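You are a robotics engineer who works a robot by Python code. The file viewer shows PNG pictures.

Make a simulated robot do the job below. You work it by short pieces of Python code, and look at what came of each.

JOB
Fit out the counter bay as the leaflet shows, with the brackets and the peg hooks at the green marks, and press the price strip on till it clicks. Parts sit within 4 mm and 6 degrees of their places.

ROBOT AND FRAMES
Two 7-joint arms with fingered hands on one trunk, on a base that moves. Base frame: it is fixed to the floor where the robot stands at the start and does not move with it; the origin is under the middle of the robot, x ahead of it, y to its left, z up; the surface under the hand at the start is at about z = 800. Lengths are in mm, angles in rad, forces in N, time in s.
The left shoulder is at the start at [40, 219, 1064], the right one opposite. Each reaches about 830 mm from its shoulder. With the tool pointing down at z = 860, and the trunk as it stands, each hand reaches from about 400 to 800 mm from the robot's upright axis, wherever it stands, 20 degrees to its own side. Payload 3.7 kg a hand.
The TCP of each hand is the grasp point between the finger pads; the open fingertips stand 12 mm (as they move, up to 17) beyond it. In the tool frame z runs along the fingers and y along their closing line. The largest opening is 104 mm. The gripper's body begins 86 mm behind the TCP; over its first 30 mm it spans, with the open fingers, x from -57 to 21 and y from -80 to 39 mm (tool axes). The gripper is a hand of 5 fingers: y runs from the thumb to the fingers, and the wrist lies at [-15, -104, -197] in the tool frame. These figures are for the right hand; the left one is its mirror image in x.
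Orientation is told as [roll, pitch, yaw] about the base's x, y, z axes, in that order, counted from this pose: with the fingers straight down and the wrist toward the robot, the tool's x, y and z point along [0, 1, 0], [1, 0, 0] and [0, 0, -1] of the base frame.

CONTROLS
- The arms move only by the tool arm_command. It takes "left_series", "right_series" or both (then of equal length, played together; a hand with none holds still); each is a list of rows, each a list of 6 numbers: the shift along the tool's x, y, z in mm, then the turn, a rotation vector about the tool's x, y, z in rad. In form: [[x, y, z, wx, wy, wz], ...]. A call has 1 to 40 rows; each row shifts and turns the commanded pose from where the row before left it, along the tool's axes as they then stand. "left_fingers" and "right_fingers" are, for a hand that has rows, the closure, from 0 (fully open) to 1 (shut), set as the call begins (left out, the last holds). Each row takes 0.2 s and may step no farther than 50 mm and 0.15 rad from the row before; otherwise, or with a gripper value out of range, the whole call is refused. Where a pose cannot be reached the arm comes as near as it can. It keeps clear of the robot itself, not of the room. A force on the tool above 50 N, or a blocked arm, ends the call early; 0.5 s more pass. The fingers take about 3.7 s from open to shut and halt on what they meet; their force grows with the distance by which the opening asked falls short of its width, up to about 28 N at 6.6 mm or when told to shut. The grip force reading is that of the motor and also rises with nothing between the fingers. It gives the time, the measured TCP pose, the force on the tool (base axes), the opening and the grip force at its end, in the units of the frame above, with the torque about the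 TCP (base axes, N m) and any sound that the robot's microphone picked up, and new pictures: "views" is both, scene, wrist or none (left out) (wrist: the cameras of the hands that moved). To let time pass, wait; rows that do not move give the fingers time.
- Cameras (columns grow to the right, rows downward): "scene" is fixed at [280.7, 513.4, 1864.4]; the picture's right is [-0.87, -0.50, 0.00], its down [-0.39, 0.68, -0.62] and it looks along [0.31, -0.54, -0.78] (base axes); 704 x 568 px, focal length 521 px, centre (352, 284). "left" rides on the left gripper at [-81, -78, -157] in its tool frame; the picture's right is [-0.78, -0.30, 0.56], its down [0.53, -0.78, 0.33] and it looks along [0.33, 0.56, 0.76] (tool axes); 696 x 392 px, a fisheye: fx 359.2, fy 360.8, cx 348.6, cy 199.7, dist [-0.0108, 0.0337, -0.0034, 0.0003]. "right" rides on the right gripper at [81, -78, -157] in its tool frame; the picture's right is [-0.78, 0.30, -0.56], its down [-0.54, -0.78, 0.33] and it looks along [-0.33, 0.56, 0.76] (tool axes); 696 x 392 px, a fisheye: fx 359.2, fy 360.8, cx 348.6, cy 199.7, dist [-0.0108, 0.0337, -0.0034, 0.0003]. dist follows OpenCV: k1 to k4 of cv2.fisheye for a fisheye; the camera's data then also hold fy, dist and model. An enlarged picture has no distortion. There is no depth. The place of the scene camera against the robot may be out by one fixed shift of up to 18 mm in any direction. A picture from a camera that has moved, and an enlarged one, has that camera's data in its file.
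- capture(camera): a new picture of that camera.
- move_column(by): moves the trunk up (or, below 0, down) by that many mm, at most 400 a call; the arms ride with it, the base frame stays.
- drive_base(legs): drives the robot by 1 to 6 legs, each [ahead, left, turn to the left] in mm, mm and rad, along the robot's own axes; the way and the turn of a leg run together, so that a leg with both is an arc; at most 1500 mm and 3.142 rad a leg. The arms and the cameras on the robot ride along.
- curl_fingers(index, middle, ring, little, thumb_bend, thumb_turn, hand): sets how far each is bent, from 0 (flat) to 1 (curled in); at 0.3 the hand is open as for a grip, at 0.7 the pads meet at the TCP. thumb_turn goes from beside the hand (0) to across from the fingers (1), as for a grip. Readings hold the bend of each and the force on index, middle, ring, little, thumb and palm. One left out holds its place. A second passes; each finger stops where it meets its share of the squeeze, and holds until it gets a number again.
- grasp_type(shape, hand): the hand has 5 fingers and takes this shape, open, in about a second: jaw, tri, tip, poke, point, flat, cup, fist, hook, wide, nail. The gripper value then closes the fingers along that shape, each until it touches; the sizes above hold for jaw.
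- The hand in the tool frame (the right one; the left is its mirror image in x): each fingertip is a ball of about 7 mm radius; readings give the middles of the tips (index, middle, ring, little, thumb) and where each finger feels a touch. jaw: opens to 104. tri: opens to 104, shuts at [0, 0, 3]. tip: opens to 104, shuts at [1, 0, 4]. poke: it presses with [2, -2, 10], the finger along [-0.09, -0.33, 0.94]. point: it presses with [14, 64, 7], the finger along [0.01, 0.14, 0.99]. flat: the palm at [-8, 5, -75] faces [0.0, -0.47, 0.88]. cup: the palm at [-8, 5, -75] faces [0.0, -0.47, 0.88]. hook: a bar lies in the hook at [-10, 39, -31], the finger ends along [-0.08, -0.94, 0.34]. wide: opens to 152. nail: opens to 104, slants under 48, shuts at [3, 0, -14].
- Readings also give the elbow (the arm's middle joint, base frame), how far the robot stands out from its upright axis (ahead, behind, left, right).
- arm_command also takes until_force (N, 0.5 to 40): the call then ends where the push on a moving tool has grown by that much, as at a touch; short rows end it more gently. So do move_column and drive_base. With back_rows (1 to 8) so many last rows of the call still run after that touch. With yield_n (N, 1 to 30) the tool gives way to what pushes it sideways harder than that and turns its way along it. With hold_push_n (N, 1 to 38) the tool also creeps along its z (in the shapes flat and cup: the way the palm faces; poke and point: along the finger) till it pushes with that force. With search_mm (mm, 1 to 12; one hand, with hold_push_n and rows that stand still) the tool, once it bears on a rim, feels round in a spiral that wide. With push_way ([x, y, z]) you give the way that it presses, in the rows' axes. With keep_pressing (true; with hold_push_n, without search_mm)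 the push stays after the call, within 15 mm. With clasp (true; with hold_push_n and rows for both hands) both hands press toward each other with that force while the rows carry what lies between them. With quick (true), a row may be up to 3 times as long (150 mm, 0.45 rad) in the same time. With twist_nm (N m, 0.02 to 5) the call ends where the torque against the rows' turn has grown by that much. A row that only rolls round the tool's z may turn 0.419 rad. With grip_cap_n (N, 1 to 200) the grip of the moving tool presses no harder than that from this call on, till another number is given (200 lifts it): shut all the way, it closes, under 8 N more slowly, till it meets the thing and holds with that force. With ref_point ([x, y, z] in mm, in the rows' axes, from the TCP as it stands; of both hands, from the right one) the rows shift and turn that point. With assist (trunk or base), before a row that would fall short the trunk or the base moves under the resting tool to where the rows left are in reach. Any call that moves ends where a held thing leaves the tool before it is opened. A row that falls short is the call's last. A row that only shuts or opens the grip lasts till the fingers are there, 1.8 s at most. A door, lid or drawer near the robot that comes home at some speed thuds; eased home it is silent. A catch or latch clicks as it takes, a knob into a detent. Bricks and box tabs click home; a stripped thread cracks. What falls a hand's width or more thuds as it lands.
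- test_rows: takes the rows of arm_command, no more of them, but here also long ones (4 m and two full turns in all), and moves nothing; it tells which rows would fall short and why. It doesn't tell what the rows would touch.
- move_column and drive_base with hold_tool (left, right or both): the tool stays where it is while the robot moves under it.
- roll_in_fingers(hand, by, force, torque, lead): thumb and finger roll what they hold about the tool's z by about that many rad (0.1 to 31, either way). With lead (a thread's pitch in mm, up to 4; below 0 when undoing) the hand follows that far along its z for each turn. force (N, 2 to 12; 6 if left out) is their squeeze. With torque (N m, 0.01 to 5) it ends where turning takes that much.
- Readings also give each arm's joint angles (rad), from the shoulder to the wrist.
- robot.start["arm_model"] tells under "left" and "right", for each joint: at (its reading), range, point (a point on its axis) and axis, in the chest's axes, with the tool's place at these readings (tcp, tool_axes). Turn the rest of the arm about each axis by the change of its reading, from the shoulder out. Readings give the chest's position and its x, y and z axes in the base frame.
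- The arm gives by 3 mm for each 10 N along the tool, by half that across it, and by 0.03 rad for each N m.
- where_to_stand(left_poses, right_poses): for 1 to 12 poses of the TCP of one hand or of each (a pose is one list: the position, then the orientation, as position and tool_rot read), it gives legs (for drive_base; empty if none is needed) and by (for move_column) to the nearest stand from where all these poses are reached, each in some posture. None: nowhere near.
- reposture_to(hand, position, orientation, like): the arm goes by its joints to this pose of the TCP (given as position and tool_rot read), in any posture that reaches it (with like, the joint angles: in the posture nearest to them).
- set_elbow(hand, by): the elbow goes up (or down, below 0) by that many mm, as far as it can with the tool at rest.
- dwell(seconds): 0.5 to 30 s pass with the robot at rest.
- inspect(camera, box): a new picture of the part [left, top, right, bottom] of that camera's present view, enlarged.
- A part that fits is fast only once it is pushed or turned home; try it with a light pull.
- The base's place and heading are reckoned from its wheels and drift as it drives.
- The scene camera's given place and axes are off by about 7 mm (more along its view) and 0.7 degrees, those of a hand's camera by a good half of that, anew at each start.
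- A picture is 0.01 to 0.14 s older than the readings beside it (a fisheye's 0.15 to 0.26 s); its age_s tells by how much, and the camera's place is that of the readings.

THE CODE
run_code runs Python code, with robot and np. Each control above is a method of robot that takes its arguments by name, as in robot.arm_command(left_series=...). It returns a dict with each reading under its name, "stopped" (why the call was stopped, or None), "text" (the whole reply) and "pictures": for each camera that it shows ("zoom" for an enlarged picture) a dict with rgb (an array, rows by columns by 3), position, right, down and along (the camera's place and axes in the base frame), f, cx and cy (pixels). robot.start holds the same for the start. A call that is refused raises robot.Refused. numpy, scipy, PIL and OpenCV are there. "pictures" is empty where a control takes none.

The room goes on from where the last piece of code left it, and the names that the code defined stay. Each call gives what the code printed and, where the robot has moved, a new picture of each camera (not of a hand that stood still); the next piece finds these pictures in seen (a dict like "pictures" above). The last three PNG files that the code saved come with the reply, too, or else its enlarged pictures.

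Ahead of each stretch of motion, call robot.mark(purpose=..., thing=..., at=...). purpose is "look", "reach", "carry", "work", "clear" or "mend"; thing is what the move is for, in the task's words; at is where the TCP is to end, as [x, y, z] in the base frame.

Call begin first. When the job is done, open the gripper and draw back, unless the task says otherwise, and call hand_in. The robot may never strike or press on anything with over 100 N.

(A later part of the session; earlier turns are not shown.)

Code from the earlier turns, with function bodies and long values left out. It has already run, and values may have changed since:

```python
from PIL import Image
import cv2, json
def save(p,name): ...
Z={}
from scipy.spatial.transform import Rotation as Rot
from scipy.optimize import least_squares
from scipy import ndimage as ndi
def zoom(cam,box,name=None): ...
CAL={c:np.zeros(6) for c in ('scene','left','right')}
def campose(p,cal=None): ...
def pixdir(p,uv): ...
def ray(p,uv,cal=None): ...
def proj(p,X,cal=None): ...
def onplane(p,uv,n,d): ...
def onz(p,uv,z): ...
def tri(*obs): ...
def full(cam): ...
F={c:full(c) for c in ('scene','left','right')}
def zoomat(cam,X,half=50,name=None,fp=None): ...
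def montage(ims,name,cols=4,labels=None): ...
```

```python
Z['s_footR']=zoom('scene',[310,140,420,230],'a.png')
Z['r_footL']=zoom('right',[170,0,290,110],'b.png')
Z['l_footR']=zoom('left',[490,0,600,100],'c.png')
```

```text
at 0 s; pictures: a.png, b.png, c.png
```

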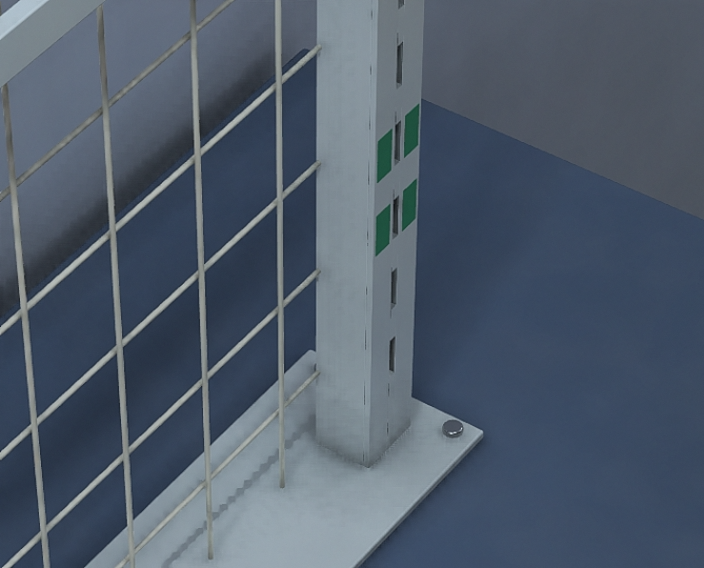

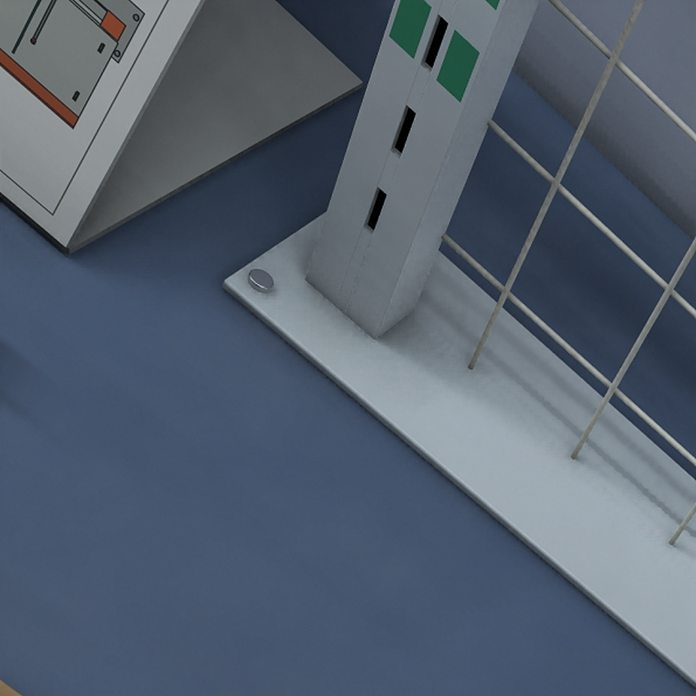

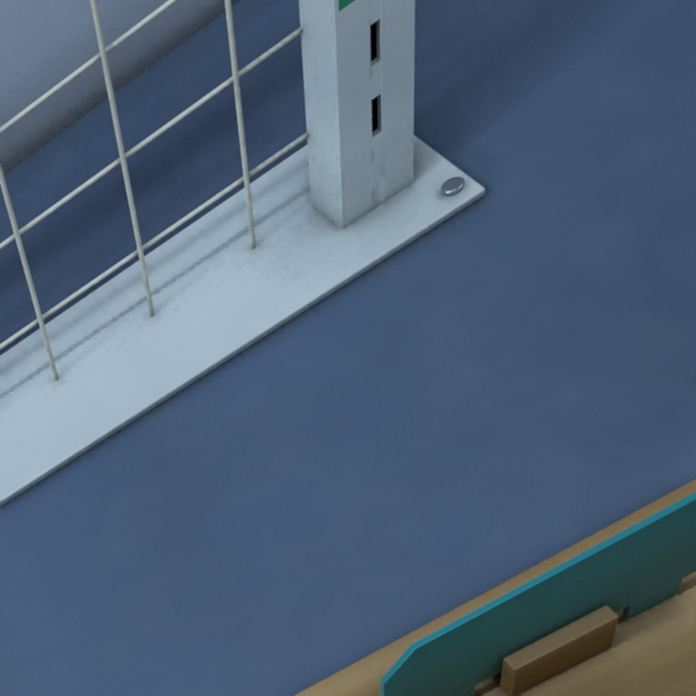

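```python
def blob(p,uv,kind,rad=45):
    im=p['rgb'].astype(float);H,W=im.shape[:2]
    u,v=int(uv[0]),int(uv[1]);x0,x1,y0,y1=max(0,u-rad),min(W,u+rad),max(0,v-rad),min(H,v+rad)
    s=ndi.gaussian_filter(im[y0:y1,x0:x1],(0.7,0.7,0))
    if kind=='green':
        g=(s[...,1]-s[...,0])/(s[...,1]+s[...,0]+10); g=g*((s[...,1]-s[...,2])>0); m=g>0.2
    elif kind=='orange':
        m=(s[...,0]-s[...,2])>15
    elif kind=='dark':
        g=s.mean(-1);m=g<0.78*np.percentile(g,60)
    lab,n=ndi.label(ndi.binary_fill_holes(m))
    best=None
    for i in range(1,n+1):
        yy,xx=np.nonzero(lab==i)
        if len(xx)<25: continue
        c=np.array([xx.mean()+x0+0.5,yy.mean()+y0+0.5]);d=np.hypot(*(c-uv))
        edge=xx.min()==0 or yy.min()==0 or xx.max()==x1-x0-1 or yy.max()==y1-y0-1
        if best is None or d<best[0]: best=(d,c,edge)
    if best is None or best[2]: return None
    return best[1]
OBS={}
def add(name,*obs,kind=None,w=1.0):
    for k,uv in obs:
        p=Z[k] if isinstance(k,str) else k
        ww=w
        if kind:
            c=blob(p,np.array(uv,float),kind)
            if c is None: print('miss',name,k if isinstance(k,str) else p['cam']);continue
            uv=c;ww=2*w
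        OBS.setdefault(name,[]).append((p,np.array(uv,float),ww))
add('gL_UL',('l1',(556,137)),('lbay',(236,328)),kind='green')
add('gL_UR',('l1',(591,101)),('lbay',(273,299)),kind='green')
add('gL_LL',('l1',(569,208)),('lbay',(273,382)),kind='green')
add('gL_LR',('l1',(604,174)),('lbay',(310,356)),('r_footL',(457,65)),kind='green')
add('gR_UL',('s_footR',(384,156)),('rbay',(415,312)),('lhk',(15,90)),kind='green')
add('gR_UR',('s_footR',(412,130)),('rbay',(452,348)),('lhk',(43,69)),kind='green')
add('gR_LL',('s_footR',(382,229)),('rbay',(349,365)),('lhk',(16,136)),kind='green')
add('gR_LR',('s_footR',(409,204)),('rbay',(384,398)),('lhk',(44,117)),kind='green')
add('rR_TL',('s_topR',(283,366)),('r_top',(150,68)))
add('rR_TR',('s_topR',(348,313)),('r_top',(235,171)))
add('rR_BR',('s_topR',(348,357)),('r_top',(189,214)))
add('rR_BL',('s_topR',(284,409)),('r_top',(104,116)))
add('boltL',('l1',(617,469)),('r_footL',(261,278)),('lbay',(365,575)))
add('boltR',('s_footR',(453,427)),('l_footR',(453,185)))
add('tip1',('hk',(514,410)),('rdv',(530,498)),('lhk',(495,349)),kind='orange')
add('tip2',('hk',(589,311)),('lhk',(625,284)),kind='orange')
add('sh_BR',('st2',(537,205)),('rbr',(259,53)),('lsh',(520,183)))
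add('sh_FR',('sh',(612,166)),('rsh',(286,515)),('lsh',(623,416)),w=.6)
add('sh_BL',('st1',(332,510)),('lsh',(58,442)),w=.6)
add('jig_FL',('br',(353,554)),('rbr',(99,385)),('lbr',(171,596)))
add('jig_BL',('br',(57,378)),('rbr',(357,199)),('lbr',(39,346)))
add('jig_BR',('dv',(245,125)),('rdv',(431,300)),('lhk',(212,407)))
add('jig_FR',('rdv',(303,538)),('lhk',(381,544)))
holes={'hRB':((475,102),(445,397),(506,229)),'hRF':((560,155),(322,460),(562,361)),'pR':((562,215),(188,433),(508,445)),
'd3B':((407,200),(273,284),(358,324)),'d3F':((477,248),(146,325),(391,427)),'d2B':((359,260),(167,206),(278,368)),'d2F':((430,311),(20,239),(305,470)),
'd1B':((308,323),(50,120),(201,409)),'d1F':((380,378),None,(224,509)),'hLB':((202,436),None,(81,462))}
for n,(a,b,c) in holes.items():
    for k,uv in zip(('sh','rsh','lsh'),(a,b,c)):
        if uv is None: continue
        cam=Z[k]['cam'];X=onz(Z[k],uv,866);p=zoomat(cam,X,45)
        if p is None: continue
        add(n,(p,proj(p,X)),kind='dark')
PT={}
def triname(n): return tri(*[(p,uv) for p,uv,w in OBS[n]])
def BA(extra=None,verbose=True):
    names=[n for n in OBS if len(OBS[n])>=2];cams=['scene','left','right']
    x0=np.concatenate([CAL[c] for c in cams]+[triname(n)[0] for n in names])
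    zero={c:np.zeros(6) for c in cams}
    rows=[(i,cams.index(p['cam']),*campose(p,zero),pixdir(p,uv),w*min(p['f'],2000)) for i,n in enumerate(names) for p,uv,w in OBS[n]]
    I=np.array([r[0] for r in rows]);C=np.array([r[1] for r in rows]);c0=np.array([r[2] for r in rows]);R0=np.array([r[3] for r in rows]);D=np.array([r[4] for r in rows]);Wt=np.array([r[5] for r in rows])
    def res(x):
        cal=x[:18].reshape(3,6);P=x[18:].reshape(-1,3)
        q=np.einsum('nij,ni->nj',R0,P[I]-c0)-cal[C,:3]
        q=np.einsum('nij,ni->nj',Rot.from_rotvec(cal[:,3:]).as_matrix()[C],q);q/=np.linalg.norm(q,axis=1)[:,None]
        r=[((q-D)*Wt[:,None]/1.2).ravel(),cal[0,:3]/10,cal[0,3:]/0.008,cal[1:,:3].ravel()/2.5,cal[1:,3:].ravel()/0.005]
        if extra: r.append(extra(dict(zip(names,P))))
        return np.concatenate(r)
    s=least_squares(res,x0,x_scale='jac',loss='soft_l1')
    for i,c in enumerate(cams): CAL[c]=s.x[6*i:6*i+6]
    PT.update(dict(zip(names,s.x[18:].reshape(-1,3))))
    if verbose:
        for c in cams: print(c,CAL[c][:3],np.degrees(CAL[c][3:]))
        for n in names: print(n,PT[n],triname(n)[1])
def extra(P):
    r=[];zs=np.array([P[n][2] for n in holes]);r+=list((zs-zs.mean())/0.3)
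    for row in ('U','L'):
        zs=np.array([P[f'g{a}_{row}{b}'][2] for a in 'LR' for b in 'LR']);r+=list((zs-zs.mean())/0.3)
    zs=np.array([P[n][2] for n in ('jig_FL','jig_BL','jig_BR','jig_FR')]);r+=list((zs-zs.mean())/0.5)
    return np.array(r)
BA(extra)
```

```text
scene [-1.39  1.69 -3.66] [-0.01 -0.65  0.13]
left [-0.56 -3.54  1.74] [ 0.14  0.03 -0.04]
right [-0.74  3.21 -1.66] [-0.1  -0.22 -0.13]
gL_UL [834.78 -76.51 989.96] [0.03 0.03]
gL_UR [833.   -96.63 989.95] [0.02 0.02]
gL_LL [834.86 -76.52 950.5 ] [0.03 0.03]
gL_LR [833.1  -96.7  950.47] [0.04 0.07 0.05]
gR_UL [ 801.88 -449.5   989.92] [0.05 0.08 0.12]
gR_UR [ 800.11 -469.6   989.92] [0.03 0.07 0.09]
gR_LL [ 801.96 -449.55  950.46] [0.09 0.1  0.17]
gR_LR [ 800.15 -469.62  950.45] [0.03 0.06 0.09]
rR_TL [ 812.26 -342.02 1189.92] [0.03 0.03]
rR_TR [ 808.68 -381.32 1189.72] [0.11 0.11]
rR_BR [ 808.65 -381.14 1172.33] [0.19 0.19]
rR_BL [ 812.24 -341.89 1172.26] [0.06 0.06]
boltL [818.59 -59.67 819.1 ] [0.16 0.28 0.26]
boltR [ 781.87 -484.32  817.73] [0.04 0.04]
tip1 [ 469.41 -520.03  866.66] [0.06 0.09 0.15]
tip2 [ 464.21 -578.76  866.77] [0.04 0.04]
sh_BR [621.97  11.14 853.7 ] [0.12 0.19 0.11]
sh_FR [452.06  26.55 852.59] [0.16 1.   1.13]
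sh_BL [657.69 423.8  855.09] [0.21 0.21]
jig_FL [442.78 -42.77 818.02] [0.21 0.24 0.28]
jig_BL [599.41 -56.23 818.1 ] [0.53 0.61 0.08]
jig_BR [ 565.36 -438.5   818.16] [0.07 0.26 0.25]
jig_FR [ 409.32 -425.16  818.1 ] [0.33 0.33]
hRB [596.91  33.32 854.33] [0.01 0.03 0.04]
hRF [498.82  41.96 854.29] [0.03 0.06 0.09]
pR [469.06  93.98 854.28] [0.04 0.06 0.01]
d3B [597.74 151.95 854.26] [0.04 0.03 0.05]
d3F [519.13 158.83 854.29] [0.01 0.02 0.03]
d2B [603.81 220.7  854.25] [0.05 0.07 0.03]
d2F [525.21 227.59 854.26] [0.03 0.03]
d1B [609.83 289.45 854.27] [0.01 0.01]
d1F [531.26 296.33 854.26] [0. 0.]
hLB [629.72 406.4  854.26] [0.01 0.01]
at 0 s; pictures: 056_zoom.png, 057_zoom.png, 058_zoom.png
```

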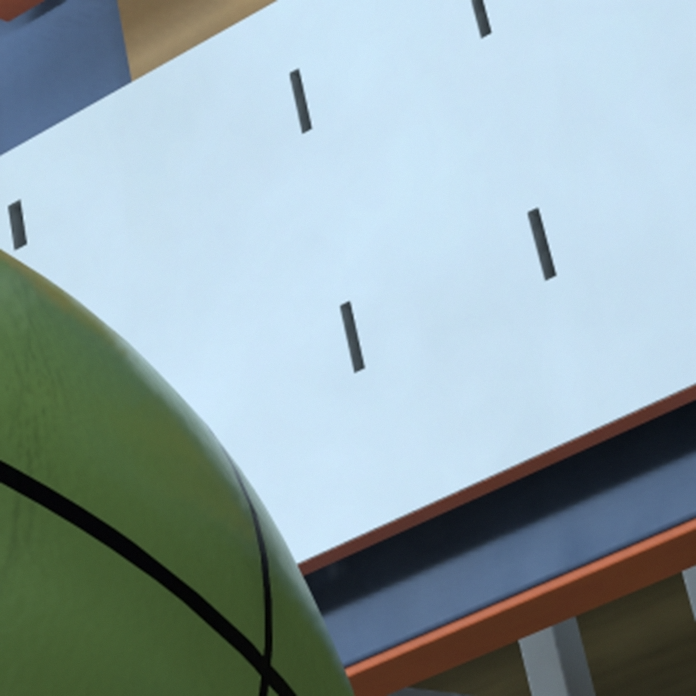

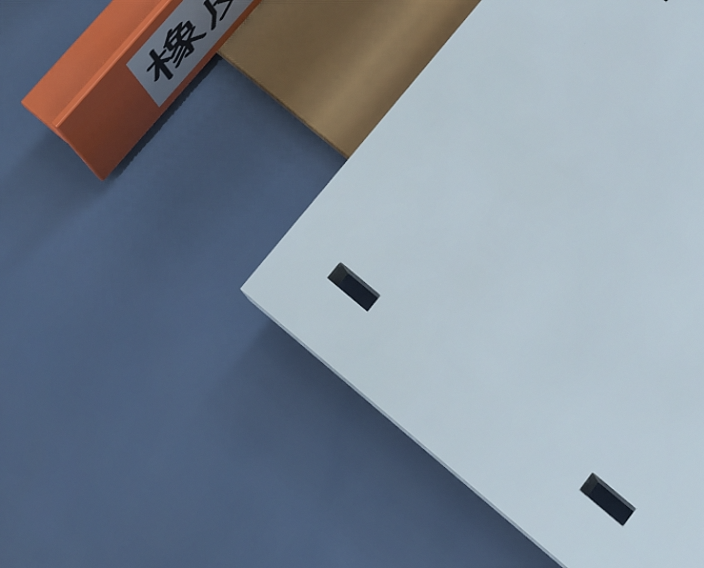

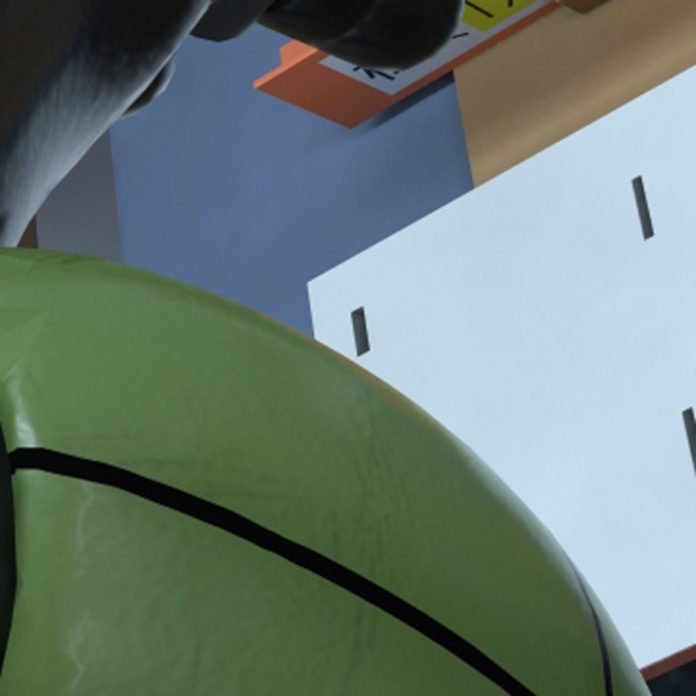

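```python
def extra2(P):
    r=list(extra(P))
    r.append((np.linalg.norm(P['gL_UL']-P['gR_UL'])-380)/0.1)
    r.append((np.linalg.norm(P['hLB']-P['hRB'])-380)/0.1)
    return np.array(r)
BA(extra2,verbose=False)
for c in CAL: print(c,CAL[c][:3],np.degrees(CAL[c][3:]))
def setW():
    global WO,WR,WYAW
    L=np.mean([PT['gL_'+a] for a in('UL','UR','LL','LR')],0);Rr=np.mean([PT['gR_'+a] for a in('UL','UR','LL','LR')],0)
    WO=(L+Rr)/2;WO[2]=0;d=L-Rr;WYAW=np.arctan2(-d[0],d[1]);WR=Rot.from_euler('z',WYAW).as_matrix()
setW()
def toW(X): return (np.asarray(X,float)-WO)@WR
def frW(X): return np.asarray(X,float)@WR.T+WO
print(WO,np.degrees(WYAW))
for n in PT: print(n,toW(PT[n]))
def tw(name,*obs):
    X,e=tri(*obs);print(name,toW(X),e);return toW(X)
def onW(p,uv,ax,val):
    p=Z[p] if isinstance(p,str) else p
    n=WR[:,ax];return toW(onplane(p,uv,n,val+n@WO))
tw('br1 tip',('br',(511,146)),('rbr',(521,517)),('lbr',(533,285)))
tw('br2 tip',('br',(360,68)),('rbr',(618,406)),('lbr',(425,149)))
tw('strip top R',('st2',(371,83)),('rsh',(565,353)),('lsh',(475,81)))
tw('strip bot R',('st2',(385,159)),('rsh',(560,390)),('lsh',(503,124)))
tw('strip flange R',('st2',(330,81)),('rsh',(580,356)))
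tw('leaflet FR',('l2',(640,242)),('r_footL',(68,249)),('lsh',(476,43)))
def ortho(p,ax,val,r0,r1,s=5,grid=10):
    # rectified view on a W plane; r0: horizontal range, r1: vertical range
    p=Z[p] if isinstance(p,str) else p
    o={0:(1,2),1:(0,2),2:(1,0)}[ax]
    a=np.linspace(r0[0],r0[1],int(abs(r0[1]-r0[0])*s)+1);b=np.linspace(r1[1],r1[0],int(abs(r1[1]-r1[0])*s)+1)
    A,B=np.meshgrid(a,b);X=np.zeros(A.shape+(3,));X[...,ax]=val;X[...,o[0]]=A;X[...,o[1]]=B
    uv=(proj(p,frW(X))-0.5).astype(np.float32)
    im=cv2.remap(np.ascontiguousarray(p['rgb']).astype(np.uint8),uv[...,0],uv[...,1],cv2.INTER_CUBIC)
    im=np.clip(255*(im/255.)**0.7,0,255).astype(np.uint8)
    ov=im.copy()
    for t in range(int(np.ceil(min(r0)/grid))*grid,int(max(r0))+1,grid):
        x=int(round(abs(t-r0[0])*s));cv2.line(ov,(x,0),(x,im.shape[0]),(255,255,0),1)
    for t in range(int(np.ceil(min(r1)/grid))*grid,int(max(r1))+1,grid):
        y=int(round(abs(r1[1]-t)*s));cv2.line(ov,(0,y),(im.shape[1],y),(255,255,0),1)
    im=cv2.addWeighted(im,.8,ov,.2,0)
    for t in range(int(np.ceil(min(r0)/grid))*grid,int(max(r0))+1,grid):
        cv2.putText(im,str(t),(int(abs(t-r0[0])*s)+1,im.shape[0]-3),cv2.FONT_HERSHEY_SIMPLEX,0.35,(255,255,255),1)
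    for t in range(int(np.ceil(min(r1)/grid))*grid,int(max(r1))+1,grid):
        cv2.putText(im,str(t),(1,int(abs(r1[1]-t)*s)-2),cv2.FONT_HERSHEY_SIMPLEX,0.35,(255,255,255),1)
    return im
```

```text
scene [ -5.48   4.66 -13.73] [-0.   -0.66  0.14]
left [-1.05 -2.08  0.97] [ 0.15  0.03 -0.04]
right [-0.32  4.71 -0.41] [-0.11 -0.21 -0.13]
[ 824.9  -275.21    0.  ] -5.035419187889436
gL_UL [ -0.05 200.26 983.29]
gL_UR [ -0.05 179.74 983.28]
gL_LL [  0.05 200.24 943.23]
gL_LR [  0.06 179.69 943.21]
gR_UL [  -0.03 -179.74  983.24]
gR_UR [  -0.04 -200.19  983.24]
gR_LL [   0.06 -179.78  943.2 ]
gR_LR [   0.01 -200.23  943.18]
rR_TL [   0.75  -70.08 1186.24]
rR_TR [   0.64 -110.11 1186.04]
rR_BR [   0.6  -109.95 1168.4 ]
rR_BL [   0.73  -69.95 1168.32]
boltL [-17.86 215.8  809.86]
boltR [ -17.1  -216.74  808.45]
tip1 [-329.78 -280.73  857.98]
tip2 [-329.78 -340.58  858.09]
sh_BR [-222.94  269.88  845.  ]
sh_FR [-396.06  270.33  843.87]
sh_BL [-223.6   690.16  846.4 ]
jig_FL [-399.26  199.45  808.78]
jig_BL [-239.74  199.77  808.86]
jig_BR [-240.09 -189.67  808.92]
jig_FR [-399.05 -190.07  808.86]
hRB [-250.25  290.07  845.62]
hRF [-350.17  290.07  845.59]
pR [-384.88  340.    845.58]
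d3B [-259.97  410.04  845.56]
d3F [-340.05  410.    845.58]
d2B [-259.96  480.07  845.54]
d2F [-340.03  480.04  845.56]
d1B [-260.    550.1   845.56]
d1F [-340.04  550.06  845.56]
hLB [-250.32  670.07  845.55]
br1 tip [-365.22   13.91  880.07] [0.14 0.34 0.47]
br2 tip [-285.     13.92  880.15] [0.33 0.63 0.91]
strip top R [-146.5   268.45  859.65] [1.91 2.41 4.27]
strip bot R [-150.73  270.48  810.84] [0.39 0.07 0.36]
strip flange R [-127.48  270.15  842.65] [0.21 0.21]
leaflet FR [-69.15 264.71 805.63] [0.44 0.24 0.41]
at 0 s; pictures: none, as the robot has not moved
```

```python
Z['rb1']=zoomat('right',frW([-365,95,860]),62)
Z['rb2']=zoomat('right',frW([-285,95,860]),62)
Z['lb2']=zoomat('left',frW([-285,95,860]),55)
Z['rd2']=zoomat('right',frW([-285,-105,840]),55)
Z['rd1']=zoomat('right',frW([-365,-105,840]),55)
montage([ortho('rb2',0,-287,(210,0),(805,900)),ortho('lb2',0,-287,(210,0),(805,900))],'a.png',1)
tw('dv2 top',('dv',(318,111)),('rdv',(404,296)),('lhk',(219,411)))
tw('dv1 top',('dv',(492,194)),('rdv',(333,426)),('lhk',(307,485)))
montage([ortho('rd2',0,-287,(-10,-200),(800,880)),ortho('rd1',0,-367,(-10,-200),(800,880))],'b.png',1)
Z['rslot']=zoomat('right',frW([0,-190,963]),40)
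montage([ortho('rslot',0,0,(-165,-215),(920,1005),10),ortho('lbay',0,0,(215,165),(920,1005),10)],'c.png',2)
```

```text
dv2 top [-284.73 -154.43  877.24] [0.63 0.95 1.2 ]
dv1 top [-363.56 -155.83  874.36] [0.03 0.49 0.48]
at 0 s; pictures: a.png, b.png, c.png
```

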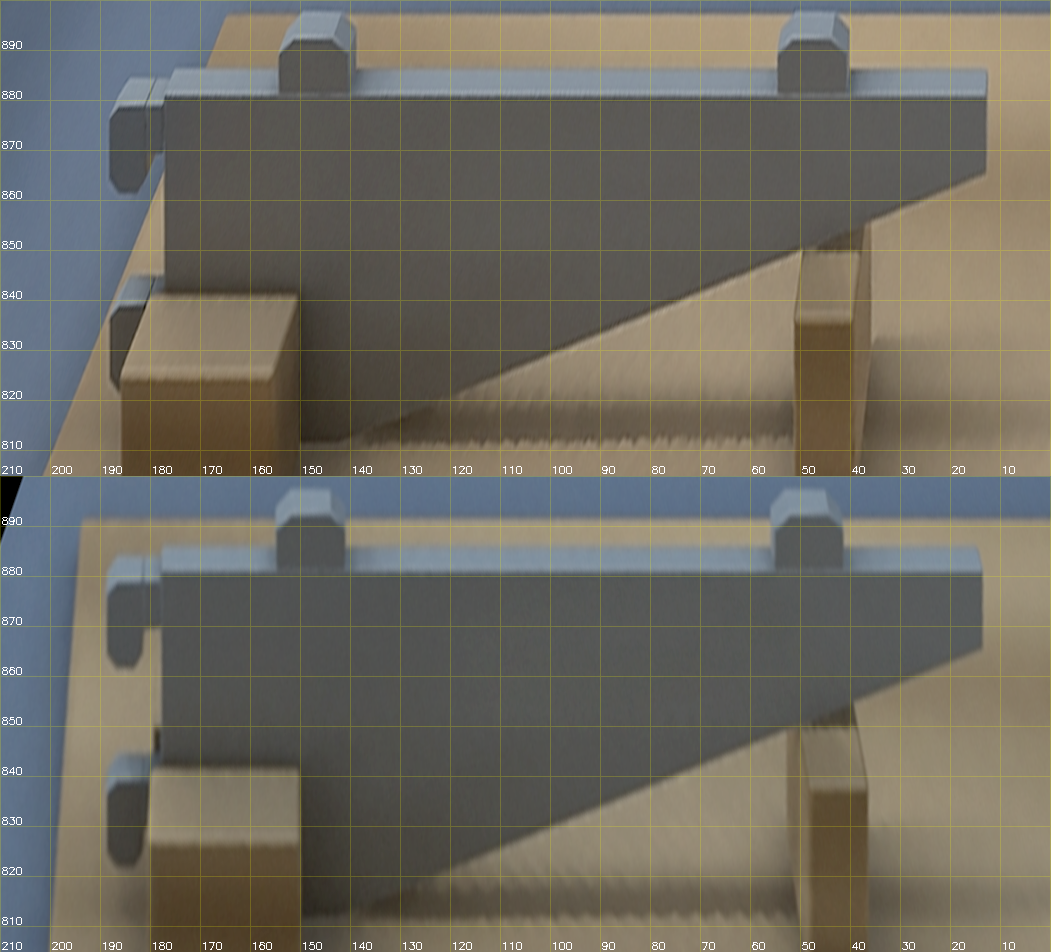

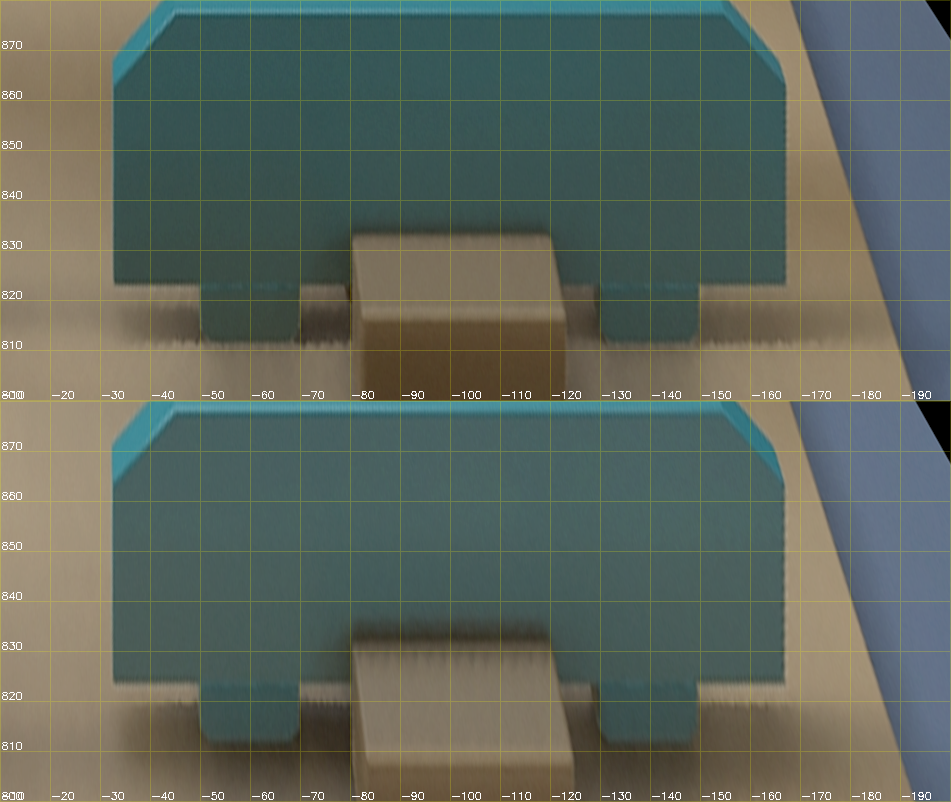

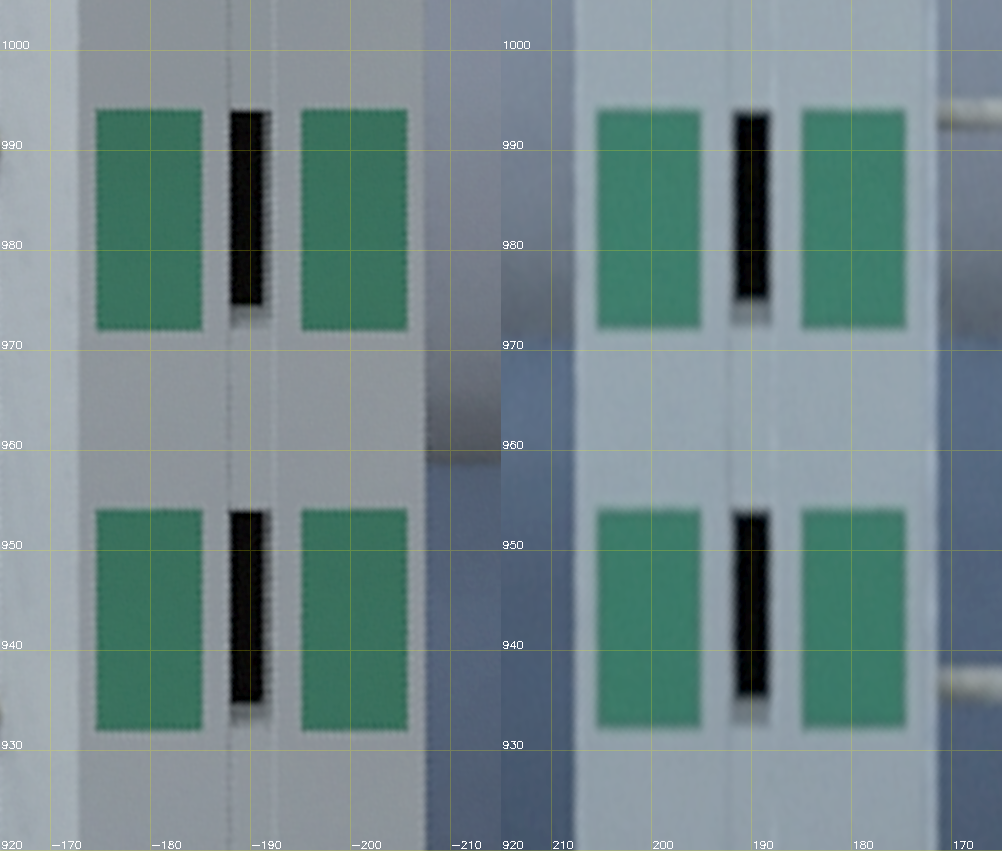

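```python
Z['s_base']=zoom('scene',[380,300,704,568],'a.png')
Z['s_hands']=zoom('scene',[470,60,704,320],'b.png')
Z['l_base']=zoom('left',[300,180,696,392],'c.png')
print(onW('br',(400,560),2,803),onW('br',(700,125),2,803))
```

```text
[-416.4   187.41  803.  ] [-416.48 -108.71  803.  ]
at 0 s; pictures: a.png, b.png, c.png
```

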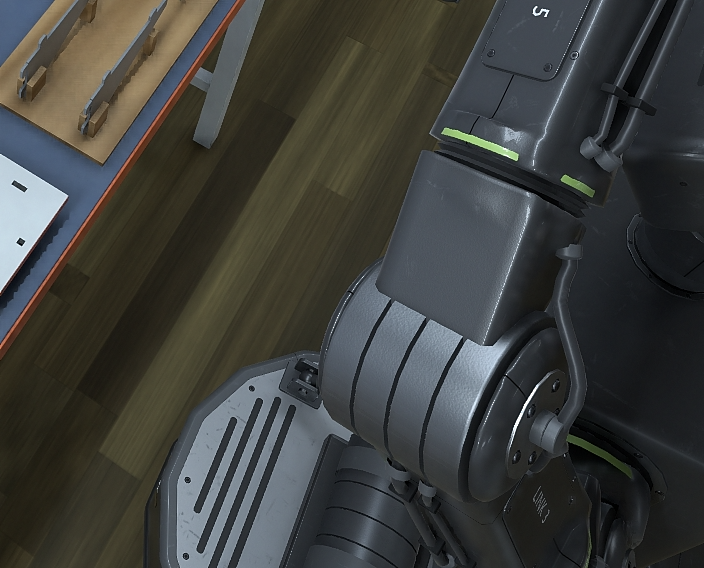

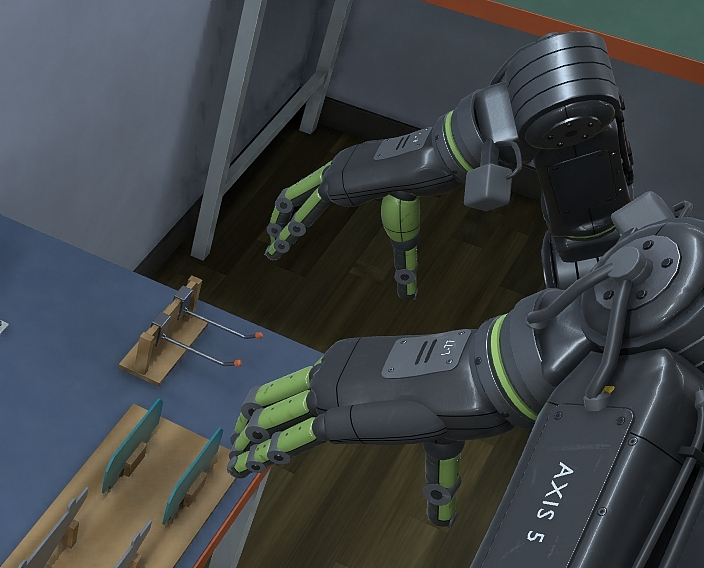

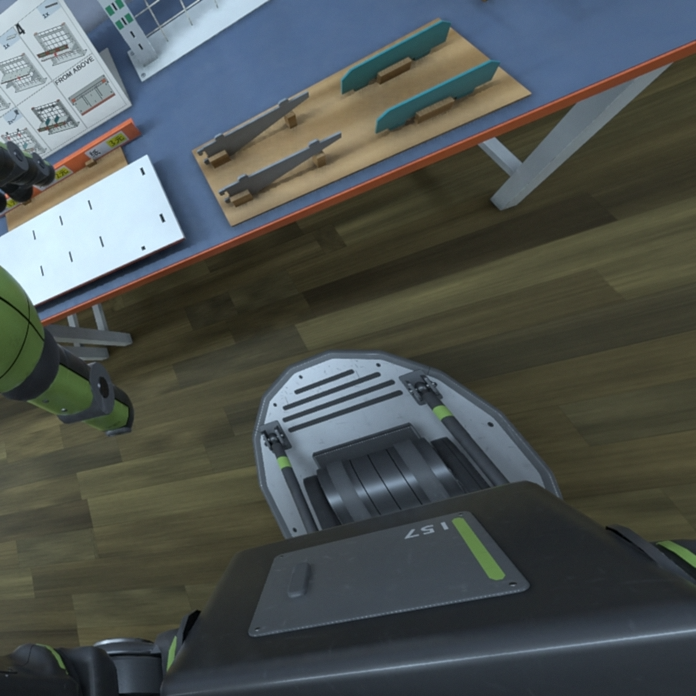

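```python
AM=robot.start['arm_model']
R0=np.array([[0,1,0],[1,0,0],[0,0,-1.]]).T
def rpy2R(r): return Rot.from_euler('xyz',r).as_matrix()@R0
def R2rpy(R): return Rot.from_matrix(R@R0.T).as_euler('xyz')
def rv(v):
    v=np.asarray(v,float);t=np.linalg.norm(v)
    if t<1e-12: return np.eye(3)
    k=v/t;K=np.array([[0,-k[2],k[1]],[k[2],0,-k[0]],[-k[1],k[0],0]])
    return np.eye(3)+np.sin(t)*K+(1-np.cos(t))*K@K
def rx(d): return rv([np.radians(d),0,0])
def ry(d): return rv([0,np.radians(d),0])
def rz(d): return rv([0,0,np.radians(d)])
def logR(R): return Rot.from_matrix(R).as_rotvec()
AMN={h:{k:np.array(v,float) for k,v in AM[h].items()} for h in AM}
def fk(h,q):
    m=AMN[h];R=np.eye(3);t=np.zeros(3);P=[];A=[]
    for i in range(7):
        P.append(R@m['point'][i]+t);A.append(R@m['axis'][i])
        Ri=rv(m['axis'][i]/np.linalg.norm(m['axis'][i])*(q[i]-m['at'][i]));ti=m['point'][i]-Ri@m['point'][i]
        t=R@ti+t;R=R@Ri
    return R@m['tcp']+t,R@m['tool_axes'].T,np.array(P),np.array(A)
def ik(h,p,R,q0,it=60,center=0.1):
    m=AMN[h];lo,hi=m['range'].T;q=np.clip(np.array(q0,float),lo,hi);mid=(lo+hi)/2;hw=(hi-lo)/2
    for k in range(it):
        pp,RR,P,A=fk(h,q);e=np.r_[(p-pp)/300,logR(R@RR.T)]
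        J=np.vstack([np.cross(A,pp-P).T/300,A.T]);Ji=J.T@np.linalg.inv(J@J.T+1e-3*np.eye(6))
        g=-((q-mid)/hw)**5*center*(k<it-10)
        dq=Ji@e+(np.eye(7)-Ji@J)@g;dq*=min(1,0.3/max(1e-9,abs(dq).max()));q=np.clip(q+dq,lo,hi)
    pp,RR,P,A=fk(h,q)
    return q,np.linalg.norm(p-pp),np.linalg.norm(logR(R@RR.T)),np.minimum(q-lo,hi-q).min(),P
S=robot.start
def chk(h,poses,stand,q=None):
    q=np.array(S[h+'_joint angles']) if q is None else q
    for n,p,R in poses:
        q,ep,er,mg,P=ik(h,np.array(p,float)-stand,R,q)
        print(f'{n:10s}',q,'err %.1f %.3f margin %.2f'%(ep,er,mg),'elbow',(P[3]+stand).round(),'wrist',(P[5]+stand).round())
    return q
tilt=22
Rplace=ry(-tilt)@rz(-90)@R0; Rpick=rz(90)@Rplace
print(Rplace,Rpick)
poses=[('pick far',[-285,113,857],Rpick),('place L',[-64,190,975],Rplace),('pick near',[-365,113,857],Rpick),('place R',[-64,-190,975],Rplace)]
for st in ([-720,320,1064],[-720,320,1160],[-700,300,1200],[-700,380,1150]):
    print(st);chk('right',poses,np.array(st,float))
def P6(p,R): return [float(x) for x in np.r_[frW(p),R2rpy(WR@R)]]
r=robot.where_to_stand(right_poses=[P6(p,R) for n,p,R in poses]);print(r['text'])
print(tri(('s_base',(303,375)),('l_base',(420,385))))
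```

```text
[[ 0.93  0.    0.37]
 [ 0.   -1.    0.  ]
 [ 0.37  0.   -0.93]] [[-0.    1.    0.  ]
 [ 0.93 -0.    0.37]
 [ 0.37  0.   -0.93]]
[-720, 320, 1064]
pick far   [ 1.28  1.3  -1.36  2.24  1.07 -0.92  1.2 ] err 0.0 0.000 margin 0.27 elbow [-580. -198. 1039.] wrist [-389.   25. 1034.]
place L    [ 1.74  0.08 -1.58  0.88  0.97 -1.88  2.35] err 0.0 0.000 margin 0.12 elbow [-367.   98. 1118.] wrist [-152.  294. 1152.]
pick near  [ 1.34  1.5  -1.49  2.51  0.98 -0.9   1.33] err 1.6 0.004 margin 0.00 elbow [-640. -213. 1058.] wrist [-469.   25. 1034.]
place R    [ 1.64  0.76 -1.36  0.89  0.76 -1.53  1.76] err 0.0 0.000 margin 0.48 elbow [-437. -101. 1087.] wrist [-152.  -86. 1152.]
[-720, 320, 1160]
pick far   [ 1.04  1.24 -1.43  2.15  0.76 -0.73  1.31] err 0.0 0.000 margin 0.37 elbow [-575. -192. 1103.] wrist [-389.   25. 1034.]
place L    [ 1.44  0.09 -1.33  0.94  0.61 -1.89  2.36] err 0.0 0.000 margin 0.12 elbow [-365.   94. 1125.] wrist [-152.  294. 1152.]
pick near  [ 0.88  1.42 -1.41  2.41  0.52 -0.74  1.49] err 0.0 0.000 margin 0.11 elbow [-626. -208. 1120.] wrist [-469.   25. 1034.]
place R    [ 1.37  0.77 -1.16  0.95  0.6  -1.45  1.83] err 0.0 0.000 margin 0.56 elbow [-443. -105. 1120.] wrist [-152.  -86. 1152.]
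[-700, 300, 1200]
pick far   [ 0.92  1.19 -1.45  2.16  0.52 -0.73  1.47] err 0.0 0.000 margin 0.35 elbow [-550. -205. 1120.] wrist [-389.   25. 1034.]
place L    [ 1.3   0.06 -1.21  1.01  0.44 -1.94  2.39] err 0.0 0.000 margin 0.06 elbow [-353.   82. 1122.] wrist [-152.  294. 1152.]
pick near  [ 0.67  1.33 -1.37  2.4   0.27 -0.78  1.63] err 0.0 0.000 margin 0.11 elbow [-598. -221. 1129.] wrist [-469.   25. 1034.]
place R    [ 1.21  0.81 -1.07  1.12  0.53 -1.5   1.93] err 0.0 0.000 margin 0.51 elbow [-440. -135. 1129.] wrist [-152.  -86. 1152.]
[-700, 380, 1150]
pick far   [ 1.08  1.44 -1.48  2.15  0.95 -0.59  1.1 ] err 0.0 0.000 margin 0.36 elbow [-607. -150. 1125.] wrist [-389.   25. 1034.]
place L    [ 1.51  0.32 -1.45  1.21  0.78 -1.9   2.43] err 0.0 0.000 margin 0.11 elbow [-353.   82. 1134.] wrist [-152.  294. 1152.]
pick near  [ 0.96  1.66 -1.51  2.39  0.69 -0.51  1.29] err 0.0 0.000 margin 0.12 elbow [-666. -155. 1157.] wrist [-469.   25. 1034.]
place R    [ 1.4   0.87 -1.2   0.91  0.67 -1.37  1.73] err 0.0 0.000 margin 0.64 elbow [-443.  -67. 1121.] wrist [-152.  -86. 1152.]
legs: [[300.0, 225.0, 0.0]]
by: 100.0
(array([ 134.15, -163.43,  278.68]), array([1.26, 1.26]))
at 0 s; pictures: scene
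```

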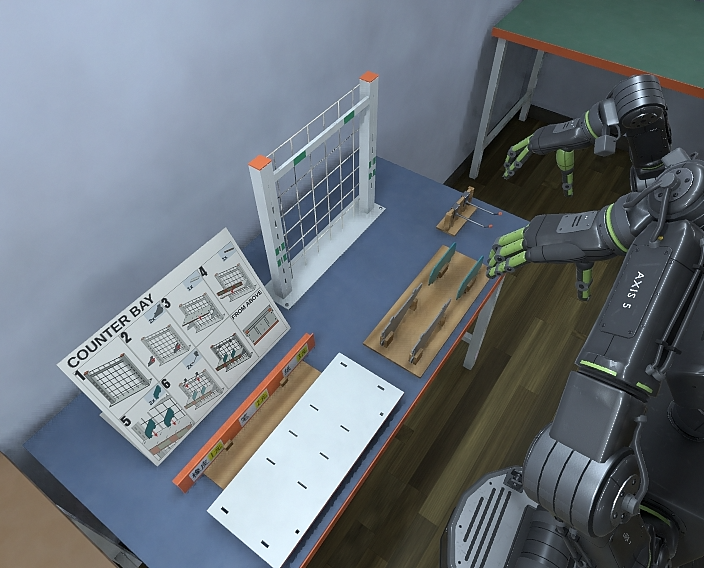

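```python
def Rfrom(z,y):
    z=np.array(z,float);z/=np.linalg.norm(z);y=np.array(y,float);y-=z*(y@z);y/=np.linalg.norm(y);return np.array([np.cross(y,z),y,z]).T
def Rshelf(h,theta,inw):
    return rz(inw if h=='right' else -inw)@ry(theta)@Rfrom([1,0,0],[0,0,-1])
rng=np.random.default_rng(0)
def sols(h,p,R,n=25):
    lo,hi=AMN[h]['range'].T;out=[]
    for i in range(n):
        q,ep,er,mg,P=ik(h,np.array(p,float),R,rng.uniform(lo,hi),it=80,center=0.2)
        if ep<1 and er<0.01 and not any(abs(q-o[0]).max()<0.5 for o in out): out.append((q,mg,P[3],P[5]))
    return out
for inw in (0,30,50):
  for d in (400,550):
    print('inw',inw,'d',d)
    for q,mg,e,w in sols('right',[d,-130,840-1100],Rshelf('right',18,inw),14): print('  ',q,round(mg,2),e.round(),w.round())
```

```text
inw 0 d 400
   [ 0.95  0.69 -1.4   2.43  0.45 -1.77 -1.61] 0.08 [ 250. -405. -146.] [ 245. -115. -100.]
   [ 1.43  0.66 -1.89  2.43 -2.55  1.57  1.87] 0.08 [ 298. -398.  -42.] [ 245. -115. -100.]
inw 0 d 550
   [ 1.24  0.64 -1.51  1.92  0.68 -1.38 -1.79] 0.59 [ 293. -390.  -84.] [ 395. -115. -100.]
   [ 1.45  0.62 -1.76  1.92 -2.38  1.26  1.49] 0.48 [ 306. -387.  -35.] [ 395. -115. -100.]
   [ 0.34 -0.34 -0.08  1.92  2.79  1.66 -0.04] 0.06 [ 158. -110. -274.] [ 395. -115. -100.]
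inw 30 d 400
   [ 0.8   1.01 -1.19  2.46 -2.51  1.27  0.87] 0.05 [ 177. -476. -123.] [ 258. -195. -100.]
   [-0.01 -0.21 -0.01  2.46  0.12 -1.93  2.64] 0.05 [  57. -152. -310.] [ 258. -195. -100.]
inw 30 d 550
   [ 1.58  0.82 -1.92  1.92  0.98 -0.78 -2.28] 0.59 [ 271. -436.   -4.] [ 408. -195. -100.]
   [ 0.97  0.8  -1.14  1.92 -2.26  1.15  0.54] 0.59 [ 237. -432. -125.] [ 408. -195. -100.]
   [ 0.4  -0.2   0.08  1.92  0.11 -1.79  2.61] 0.2 [ 178. -156. -278.] [ 408. -195. -100.]
inw 50 d 400
   [ 0.45  1.02 -0.72  2.36 -2.17  1.18  0.19] 0.15 [ 130. -481. -153.] [ 289. -239. -100.]
   [-0.98  2.37  0.38  2.36  0.36 -0.38 -1.72] 0.15 [ 243. -432.  117.] [ 289. -239. -100.]
   [ 0.08  0.23 -0.03  2.36  0.7  -1.87  2.74] 0.14 [  85. -289. -305.] [ 289. -239. -100.]
   [ 1.04  1.17 -1.4   2.36 -2.17  0.91  0.4 ] 0.15 [ 163. -502.  -67.] [ 289. -239. -100.]
inw 50 d 550
   [ 0.47  0.14 -0.05  1.79  0.61 -1.77  2.56] 0.24 [ 200. -262. -270.] [ 439. -239. -100.]
   [ 1.16  0.89 -1.35  1.79 -1.85  0.91  0.01] 0.72 [ 238. -452.  -80.] [ 439. -239. -100.]
   [-1.13  2.52  0.57  1.79 -1.31  0.2   0.02] 0.02 [ 286. -394.   98.] [ 439. -239. -100.]
at 0 s; pictures: none, as the robot has not moved
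```

```python
def pose(h,s=None):
    s=s or S;return np.array(s[h+'_position'],float),rpy2R(s[h+'_tool_rot'])
def orthoF(p,O,e0,e1,r0,r1,s=4,grid=10,gam=0.6):
    a=np.linspace(r0[0],r0[1],int(abs(r0[1]-r0[0])*s)+1);b=np.linspace(r1[1],r1[0],int(abs(r1[1]-r1[0])*s)+1)
    A,B=np.meshgrid(a,b);X=O+A[...,None]*e0+B[...,None]*e1
    uv=(proj(p,X)-0.5).astype(np.float32)
    im=cv2.remap(np.ascontiguousarray(p['rgb']).astype(np.uint8),uv[...,0],uv[...,1],cv2.INTER_CUBIC)
    im=np.clip(255*(im/255.)**gam,0,255).astype(np.uint8);ov=im.copy()
    T0=range(int(np.ceil(min(r0)/grid))*grid,int(max(r0))+1,grid);T1=range(int(np.ceil(min(r1)/grid))*grid,int(max(r1))+1,grid)
    for t in T0:
        x=int(round(abs(t-r0[0])*s));cv2.line(ov,(x,0),(x,im.shape[0]),(255,255,0),1)
    for t in T1:
        y=int(round(abs(r1[1]-t)*s));cv2.line(ov,(0,y),(im.shape[1],y),(255,255,0),1)
    im=cv2.addWeighted(im,.8,ov,.2,0)
    for t in T0: cv2.putText(im,str(t),(int(abs(t-r0[0])*s)+1,im.shape[0]-3),cv2.FONT_HERSHEY_SIMPLEX,0.33,(255,255,255),1)
    for t in T1: cv2.putText(im,str(t),(1,int(abs(r1[1]-t)*s)-2),cv2.FONT_HERSHEY_SIMPLEX,0.33,(255,255,255),1)
    return im
p,R=pose('right')
zp=zoomat('scene',p+R@[0,0,-70],60,'b.png')
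im=orthoF(zp,p+R@[10,0,0],-R[:,1],-R[:,2],(-100,130),(-30,210))
for t in S['right_fingertips']: cv2.circle(im,(int((-t[1]+100)*4),int((210+t[2])*4)),28,(255,0,0),1)
Image.fromarray(im).save('a.png')
ims=[]
for h in ('right','left'):
    p,R=pose(h)
    for i in (0,4):
        X=p+R@np.array(S[h+'_fingertips'][i]);z=zoomat(h,X,50);im=z['rgb'].copy()
        for t in S[h+'_fingertips']:
            X=p+R@np.array(t);c,_=campose(z);d=X-c;d/=np.linalg.norm(d);e=np.cross(d,[0,0,1]);e/=np.linalg.norm(e);g=np.cross(d,e)
            a=np.linspace(0,2*np.pi,60);cv2.polylines(im,[proj(z,X+7*(np.cos(a)[:,None]*e+np.sin(a)[:,None]*g)).astype(np.int32)],True,(255,0,0),1)
        ims.append(cv2.resize(im,(500,500),interpolation=cv2.INTER_AREA))
montage(ims,'c.png',2)
```

```text
at 0 s; pictures: b.png, a.png, c.png
```

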